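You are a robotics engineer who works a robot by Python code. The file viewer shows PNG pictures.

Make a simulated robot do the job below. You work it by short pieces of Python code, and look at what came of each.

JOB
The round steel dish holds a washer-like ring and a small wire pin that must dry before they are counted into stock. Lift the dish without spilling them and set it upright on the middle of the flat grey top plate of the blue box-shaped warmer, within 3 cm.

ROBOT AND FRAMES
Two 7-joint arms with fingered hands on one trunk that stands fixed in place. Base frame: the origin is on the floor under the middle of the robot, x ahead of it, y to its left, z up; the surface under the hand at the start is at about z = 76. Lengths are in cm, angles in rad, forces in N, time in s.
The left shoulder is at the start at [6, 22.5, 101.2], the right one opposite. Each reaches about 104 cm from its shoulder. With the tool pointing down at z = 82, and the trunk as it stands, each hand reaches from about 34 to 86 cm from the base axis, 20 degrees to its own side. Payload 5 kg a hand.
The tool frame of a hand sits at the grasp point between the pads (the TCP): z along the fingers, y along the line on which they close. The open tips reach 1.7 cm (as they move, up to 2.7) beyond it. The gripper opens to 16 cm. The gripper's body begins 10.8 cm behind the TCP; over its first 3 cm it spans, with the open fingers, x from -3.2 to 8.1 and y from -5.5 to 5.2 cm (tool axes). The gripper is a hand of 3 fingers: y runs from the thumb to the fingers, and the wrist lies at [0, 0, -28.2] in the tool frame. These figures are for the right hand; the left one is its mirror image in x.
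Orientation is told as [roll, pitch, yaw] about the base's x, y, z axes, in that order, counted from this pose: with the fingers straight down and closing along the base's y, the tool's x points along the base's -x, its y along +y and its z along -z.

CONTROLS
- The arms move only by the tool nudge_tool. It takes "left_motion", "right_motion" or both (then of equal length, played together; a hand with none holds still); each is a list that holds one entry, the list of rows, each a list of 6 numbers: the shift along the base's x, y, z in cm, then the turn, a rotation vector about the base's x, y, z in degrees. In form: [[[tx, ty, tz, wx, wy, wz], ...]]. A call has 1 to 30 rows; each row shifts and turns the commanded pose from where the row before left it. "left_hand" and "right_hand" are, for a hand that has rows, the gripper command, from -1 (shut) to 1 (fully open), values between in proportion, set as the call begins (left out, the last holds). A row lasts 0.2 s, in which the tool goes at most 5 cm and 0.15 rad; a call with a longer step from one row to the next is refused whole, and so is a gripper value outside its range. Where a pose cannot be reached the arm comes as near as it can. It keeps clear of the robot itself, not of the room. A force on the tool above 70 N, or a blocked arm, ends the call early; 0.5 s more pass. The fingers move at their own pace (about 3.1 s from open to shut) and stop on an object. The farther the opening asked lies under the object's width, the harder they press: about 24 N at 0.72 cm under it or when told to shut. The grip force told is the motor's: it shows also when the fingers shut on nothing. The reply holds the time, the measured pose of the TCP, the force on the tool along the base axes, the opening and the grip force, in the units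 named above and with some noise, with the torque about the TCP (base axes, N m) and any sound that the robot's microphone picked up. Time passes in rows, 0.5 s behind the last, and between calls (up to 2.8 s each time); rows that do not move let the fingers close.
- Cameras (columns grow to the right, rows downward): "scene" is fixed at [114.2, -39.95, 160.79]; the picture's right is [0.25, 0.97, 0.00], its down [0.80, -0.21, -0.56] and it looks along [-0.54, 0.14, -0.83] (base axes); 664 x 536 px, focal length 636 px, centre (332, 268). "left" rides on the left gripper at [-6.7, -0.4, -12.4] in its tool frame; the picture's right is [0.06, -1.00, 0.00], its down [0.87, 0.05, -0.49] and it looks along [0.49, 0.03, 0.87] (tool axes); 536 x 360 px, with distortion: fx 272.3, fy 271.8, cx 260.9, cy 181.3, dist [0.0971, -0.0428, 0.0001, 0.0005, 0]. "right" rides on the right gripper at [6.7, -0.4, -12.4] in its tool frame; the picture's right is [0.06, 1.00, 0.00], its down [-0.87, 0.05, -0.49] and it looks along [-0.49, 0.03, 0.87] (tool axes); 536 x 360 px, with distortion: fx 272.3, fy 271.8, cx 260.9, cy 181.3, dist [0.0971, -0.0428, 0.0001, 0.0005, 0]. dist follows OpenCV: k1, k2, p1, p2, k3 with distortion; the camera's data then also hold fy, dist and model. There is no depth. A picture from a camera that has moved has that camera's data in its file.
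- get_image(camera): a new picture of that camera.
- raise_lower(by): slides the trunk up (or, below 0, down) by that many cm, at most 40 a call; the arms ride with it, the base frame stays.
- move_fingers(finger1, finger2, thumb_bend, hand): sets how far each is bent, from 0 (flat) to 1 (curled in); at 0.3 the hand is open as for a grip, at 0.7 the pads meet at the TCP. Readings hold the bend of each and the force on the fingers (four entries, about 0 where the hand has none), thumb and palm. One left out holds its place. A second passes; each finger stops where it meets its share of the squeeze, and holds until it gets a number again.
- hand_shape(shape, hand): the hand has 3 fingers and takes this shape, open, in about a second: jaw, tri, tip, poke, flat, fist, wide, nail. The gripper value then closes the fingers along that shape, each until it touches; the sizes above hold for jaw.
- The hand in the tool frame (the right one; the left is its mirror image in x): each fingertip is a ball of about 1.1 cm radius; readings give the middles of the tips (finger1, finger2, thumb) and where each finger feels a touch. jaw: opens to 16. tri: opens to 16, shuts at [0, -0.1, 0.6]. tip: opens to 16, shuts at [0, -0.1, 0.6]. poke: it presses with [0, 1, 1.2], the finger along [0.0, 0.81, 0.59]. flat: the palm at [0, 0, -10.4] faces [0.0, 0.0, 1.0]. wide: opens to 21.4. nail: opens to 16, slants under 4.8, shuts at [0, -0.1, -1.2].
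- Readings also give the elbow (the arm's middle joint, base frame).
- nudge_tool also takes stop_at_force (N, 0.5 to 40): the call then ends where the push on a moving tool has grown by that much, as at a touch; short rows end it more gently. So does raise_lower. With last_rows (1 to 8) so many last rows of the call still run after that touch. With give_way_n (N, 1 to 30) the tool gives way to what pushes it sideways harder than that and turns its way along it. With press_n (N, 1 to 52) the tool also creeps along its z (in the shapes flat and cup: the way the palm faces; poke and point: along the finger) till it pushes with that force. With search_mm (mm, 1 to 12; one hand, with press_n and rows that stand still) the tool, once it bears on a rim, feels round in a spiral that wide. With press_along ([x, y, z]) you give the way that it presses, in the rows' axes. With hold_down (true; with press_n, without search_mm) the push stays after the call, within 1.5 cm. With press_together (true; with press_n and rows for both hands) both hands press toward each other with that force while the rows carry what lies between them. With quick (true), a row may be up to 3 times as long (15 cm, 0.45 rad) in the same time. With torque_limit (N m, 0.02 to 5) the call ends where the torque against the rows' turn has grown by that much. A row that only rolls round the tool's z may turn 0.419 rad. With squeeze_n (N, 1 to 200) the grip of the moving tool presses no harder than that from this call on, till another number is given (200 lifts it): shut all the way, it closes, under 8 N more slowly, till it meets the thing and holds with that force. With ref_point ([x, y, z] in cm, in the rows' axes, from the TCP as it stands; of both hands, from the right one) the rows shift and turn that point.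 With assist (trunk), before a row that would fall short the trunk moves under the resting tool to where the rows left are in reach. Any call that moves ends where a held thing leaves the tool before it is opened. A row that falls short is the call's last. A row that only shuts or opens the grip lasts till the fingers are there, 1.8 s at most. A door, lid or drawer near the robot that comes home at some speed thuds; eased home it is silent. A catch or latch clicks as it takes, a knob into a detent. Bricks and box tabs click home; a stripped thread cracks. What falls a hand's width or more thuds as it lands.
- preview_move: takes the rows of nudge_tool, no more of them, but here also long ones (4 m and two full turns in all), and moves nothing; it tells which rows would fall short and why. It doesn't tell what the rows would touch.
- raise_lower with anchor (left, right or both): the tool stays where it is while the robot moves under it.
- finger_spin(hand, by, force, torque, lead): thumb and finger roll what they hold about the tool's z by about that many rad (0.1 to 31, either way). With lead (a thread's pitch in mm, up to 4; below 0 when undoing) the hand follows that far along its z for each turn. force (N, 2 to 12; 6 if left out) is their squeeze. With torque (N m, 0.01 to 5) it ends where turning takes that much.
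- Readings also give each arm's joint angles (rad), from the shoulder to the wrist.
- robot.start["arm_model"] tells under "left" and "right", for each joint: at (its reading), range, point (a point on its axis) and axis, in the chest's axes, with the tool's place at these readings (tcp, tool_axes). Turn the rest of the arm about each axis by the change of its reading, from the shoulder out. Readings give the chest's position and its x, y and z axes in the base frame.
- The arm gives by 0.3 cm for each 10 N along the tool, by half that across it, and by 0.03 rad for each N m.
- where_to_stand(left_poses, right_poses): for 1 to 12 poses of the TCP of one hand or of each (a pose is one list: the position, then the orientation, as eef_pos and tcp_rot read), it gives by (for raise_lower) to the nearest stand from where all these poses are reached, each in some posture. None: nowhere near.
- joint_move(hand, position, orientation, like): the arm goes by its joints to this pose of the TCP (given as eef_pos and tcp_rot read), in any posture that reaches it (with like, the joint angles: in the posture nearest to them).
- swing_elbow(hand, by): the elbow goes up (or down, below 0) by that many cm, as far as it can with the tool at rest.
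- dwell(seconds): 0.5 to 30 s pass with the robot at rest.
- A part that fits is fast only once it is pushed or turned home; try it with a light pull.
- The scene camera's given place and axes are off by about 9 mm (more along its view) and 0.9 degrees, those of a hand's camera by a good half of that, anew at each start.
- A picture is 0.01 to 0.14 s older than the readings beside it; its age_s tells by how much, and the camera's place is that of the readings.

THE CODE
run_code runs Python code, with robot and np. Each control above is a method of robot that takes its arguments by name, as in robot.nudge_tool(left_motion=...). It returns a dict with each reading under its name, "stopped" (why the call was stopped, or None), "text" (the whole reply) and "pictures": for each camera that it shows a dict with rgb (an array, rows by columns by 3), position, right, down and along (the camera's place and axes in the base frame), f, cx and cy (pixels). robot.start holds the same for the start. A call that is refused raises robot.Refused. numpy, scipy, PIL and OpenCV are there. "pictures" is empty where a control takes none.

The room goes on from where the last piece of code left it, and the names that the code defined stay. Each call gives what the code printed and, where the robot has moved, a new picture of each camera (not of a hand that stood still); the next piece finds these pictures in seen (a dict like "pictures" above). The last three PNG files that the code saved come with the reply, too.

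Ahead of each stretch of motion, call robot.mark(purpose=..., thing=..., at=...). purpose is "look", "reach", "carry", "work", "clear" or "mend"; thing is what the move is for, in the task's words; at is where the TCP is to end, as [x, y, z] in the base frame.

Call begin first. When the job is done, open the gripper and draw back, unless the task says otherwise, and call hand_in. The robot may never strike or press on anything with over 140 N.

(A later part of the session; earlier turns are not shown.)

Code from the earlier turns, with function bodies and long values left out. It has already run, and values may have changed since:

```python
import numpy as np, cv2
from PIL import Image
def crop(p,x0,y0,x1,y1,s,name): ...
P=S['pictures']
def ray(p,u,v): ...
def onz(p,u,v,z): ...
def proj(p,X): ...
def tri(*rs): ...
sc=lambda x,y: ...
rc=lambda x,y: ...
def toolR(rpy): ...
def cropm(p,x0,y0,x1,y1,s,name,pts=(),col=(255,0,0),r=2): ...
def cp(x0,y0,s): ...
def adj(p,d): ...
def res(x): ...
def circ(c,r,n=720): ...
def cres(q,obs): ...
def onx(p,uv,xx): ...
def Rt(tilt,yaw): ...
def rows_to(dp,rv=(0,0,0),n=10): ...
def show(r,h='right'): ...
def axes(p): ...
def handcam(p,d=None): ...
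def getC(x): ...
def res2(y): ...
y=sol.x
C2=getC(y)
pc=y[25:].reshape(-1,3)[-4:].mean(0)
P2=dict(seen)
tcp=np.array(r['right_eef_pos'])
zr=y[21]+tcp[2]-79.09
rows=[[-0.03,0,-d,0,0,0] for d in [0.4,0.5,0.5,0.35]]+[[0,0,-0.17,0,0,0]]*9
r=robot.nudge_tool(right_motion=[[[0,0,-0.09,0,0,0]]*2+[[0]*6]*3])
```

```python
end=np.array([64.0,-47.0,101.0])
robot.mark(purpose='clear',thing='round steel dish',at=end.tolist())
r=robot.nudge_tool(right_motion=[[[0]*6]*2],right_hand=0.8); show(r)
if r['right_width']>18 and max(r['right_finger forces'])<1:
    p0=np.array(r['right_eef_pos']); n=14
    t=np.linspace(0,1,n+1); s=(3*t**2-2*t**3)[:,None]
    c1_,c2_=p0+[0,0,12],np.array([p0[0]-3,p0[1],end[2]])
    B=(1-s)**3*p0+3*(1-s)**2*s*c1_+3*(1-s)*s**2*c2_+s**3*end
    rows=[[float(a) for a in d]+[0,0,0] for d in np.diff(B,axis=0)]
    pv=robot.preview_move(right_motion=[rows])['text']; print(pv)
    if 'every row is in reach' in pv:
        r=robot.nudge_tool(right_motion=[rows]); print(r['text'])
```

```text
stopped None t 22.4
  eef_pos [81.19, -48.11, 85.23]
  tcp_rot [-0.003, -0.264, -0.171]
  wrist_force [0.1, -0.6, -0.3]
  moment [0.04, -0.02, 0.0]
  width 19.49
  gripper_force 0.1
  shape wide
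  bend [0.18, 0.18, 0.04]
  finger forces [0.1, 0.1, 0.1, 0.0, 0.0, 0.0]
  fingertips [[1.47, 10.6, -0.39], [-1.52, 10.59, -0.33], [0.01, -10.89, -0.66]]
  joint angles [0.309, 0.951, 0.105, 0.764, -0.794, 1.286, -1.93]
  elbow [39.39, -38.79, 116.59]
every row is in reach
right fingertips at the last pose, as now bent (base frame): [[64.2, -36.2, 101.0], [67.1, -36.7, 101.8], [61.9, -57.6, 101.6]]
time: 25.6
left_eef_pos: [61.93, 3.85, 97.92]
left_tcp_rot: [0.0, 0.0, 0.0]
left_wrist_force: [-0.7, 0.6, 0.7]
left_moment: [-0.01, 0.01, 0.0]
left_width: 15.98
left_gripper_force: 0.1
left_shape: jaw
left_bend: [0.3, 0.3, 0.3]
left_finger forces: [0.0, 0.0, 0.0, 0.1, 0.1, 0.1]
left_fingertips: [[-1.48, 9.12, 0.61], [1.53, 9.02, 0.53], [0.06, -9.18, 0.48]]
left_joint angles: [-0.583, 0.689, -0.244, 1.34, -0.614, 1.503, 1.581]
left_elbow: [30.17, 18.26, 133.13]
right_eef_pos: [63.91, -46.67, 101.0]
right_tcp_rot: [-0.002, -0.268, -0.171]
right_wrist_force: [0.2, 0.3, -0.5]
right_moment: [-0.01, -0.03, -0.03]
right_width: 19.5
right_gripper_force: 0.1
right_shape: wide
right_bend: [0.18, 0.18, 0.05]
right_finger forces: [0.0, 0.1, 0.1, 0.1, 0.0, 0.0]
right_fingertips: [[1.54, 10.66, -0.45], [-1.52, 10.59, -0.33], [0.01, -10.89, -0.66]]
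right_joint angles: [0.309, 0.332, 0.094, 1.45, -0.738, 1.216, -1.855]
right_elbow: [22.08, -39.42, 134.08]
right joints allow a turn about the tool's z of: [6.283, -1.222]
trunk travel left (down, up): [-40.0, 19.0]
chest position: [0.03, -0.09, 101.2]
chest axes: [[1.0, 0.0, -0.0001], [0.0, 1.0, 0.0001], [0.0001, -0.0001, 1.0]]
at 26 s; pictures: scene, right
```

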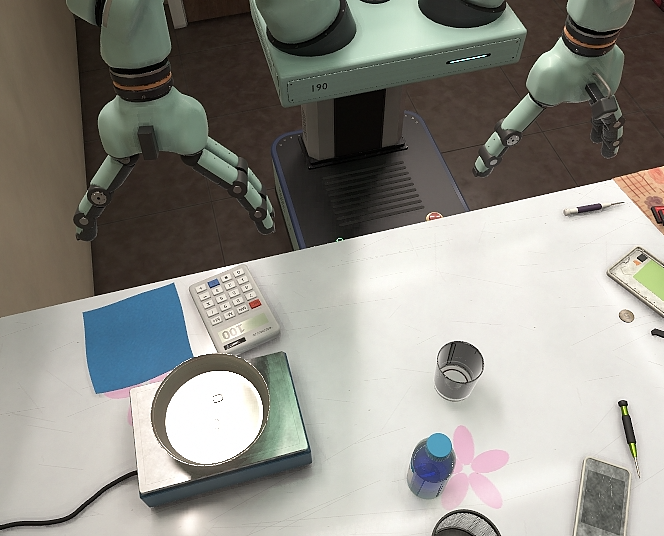

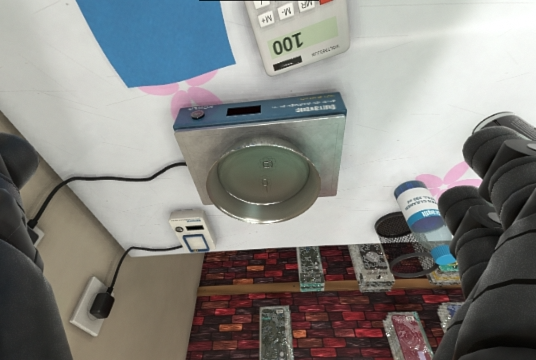

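```python
P3=dict(seen); c3=handcam(P3['right'],y[6:12])
zr=pc[2]+(y[21]-y[18]); ring=circ([pc[0],pc[1],zr],y[22],60); cor=y[25:].reshape(-1,3)[-4:]
cropm(P3['scene'],110,330,330,520,5,'a.png',np.r_[proj(C2['scene'],ring),proj(C2['scene'],cor)],r=3)
cropm(P3['right'],160,80,360,240,5,'b.png',np.r_[proj(c3,ring),proj(c3,cor)],r=3)
d=np.abs(cv2.GaussianBlur(P3['scene']['rgb'],(3,3),0).astype(int)-cv2.GaussianBlur(P['scene']['rgb'],(3,3),0)).max(2)
Image.fromarray(np.clip(d*3,0,255).astype('uint8')).save('c.png')
```

```text
at 26 s; pictures: a.png, b.png, c.png
```

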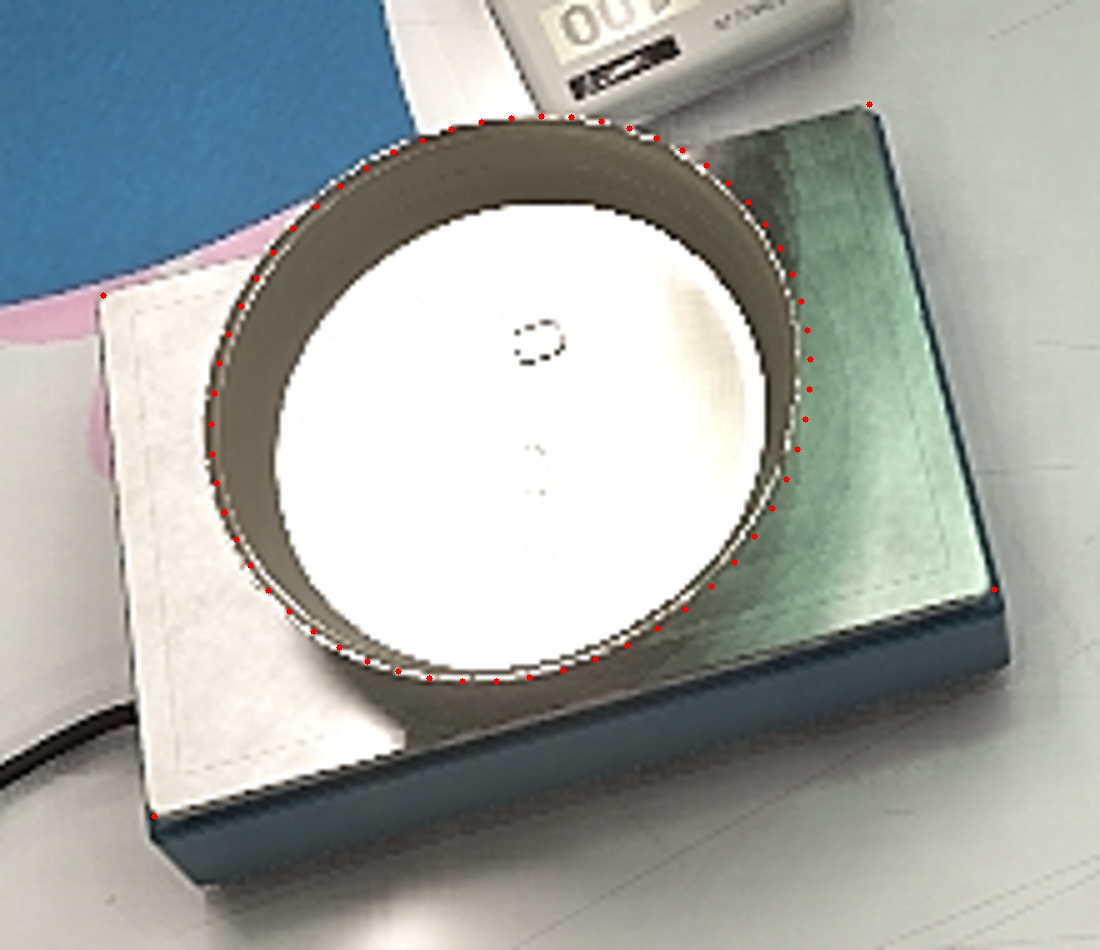

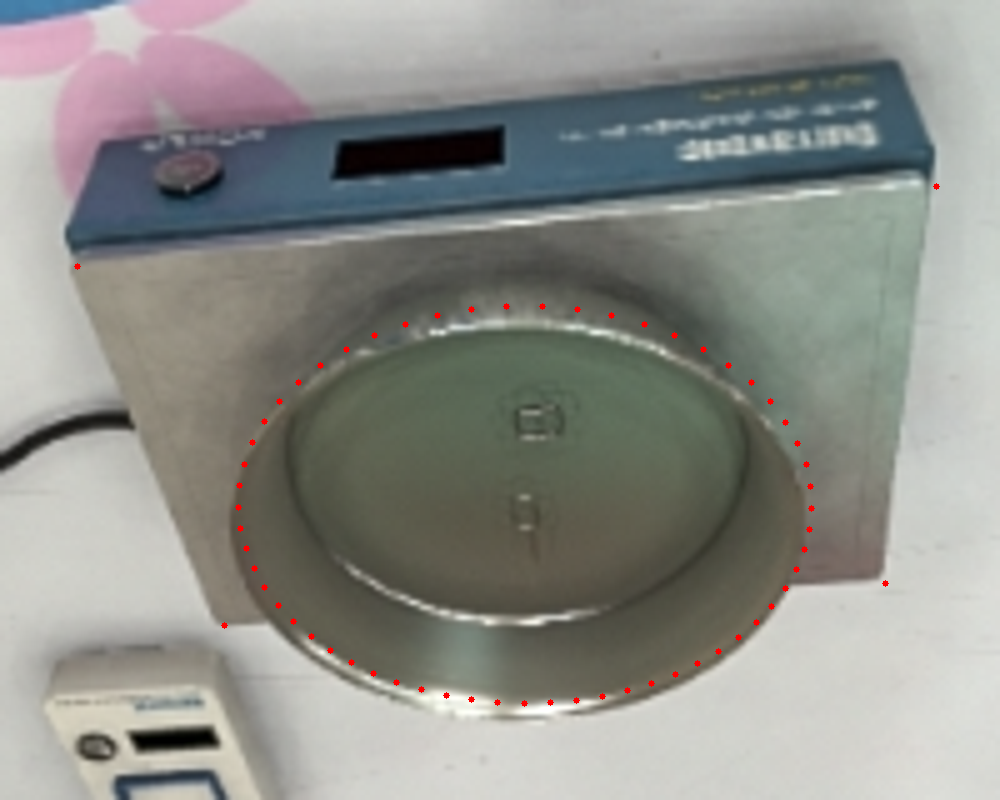

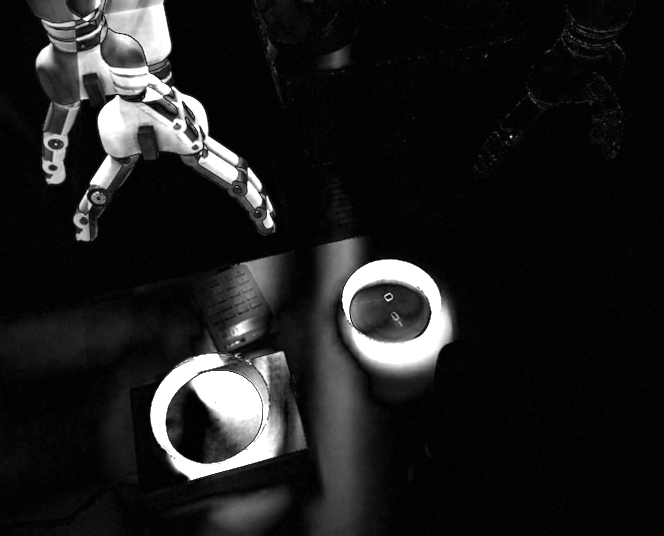

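Request:
hand_in()

```text
Handed in.
```

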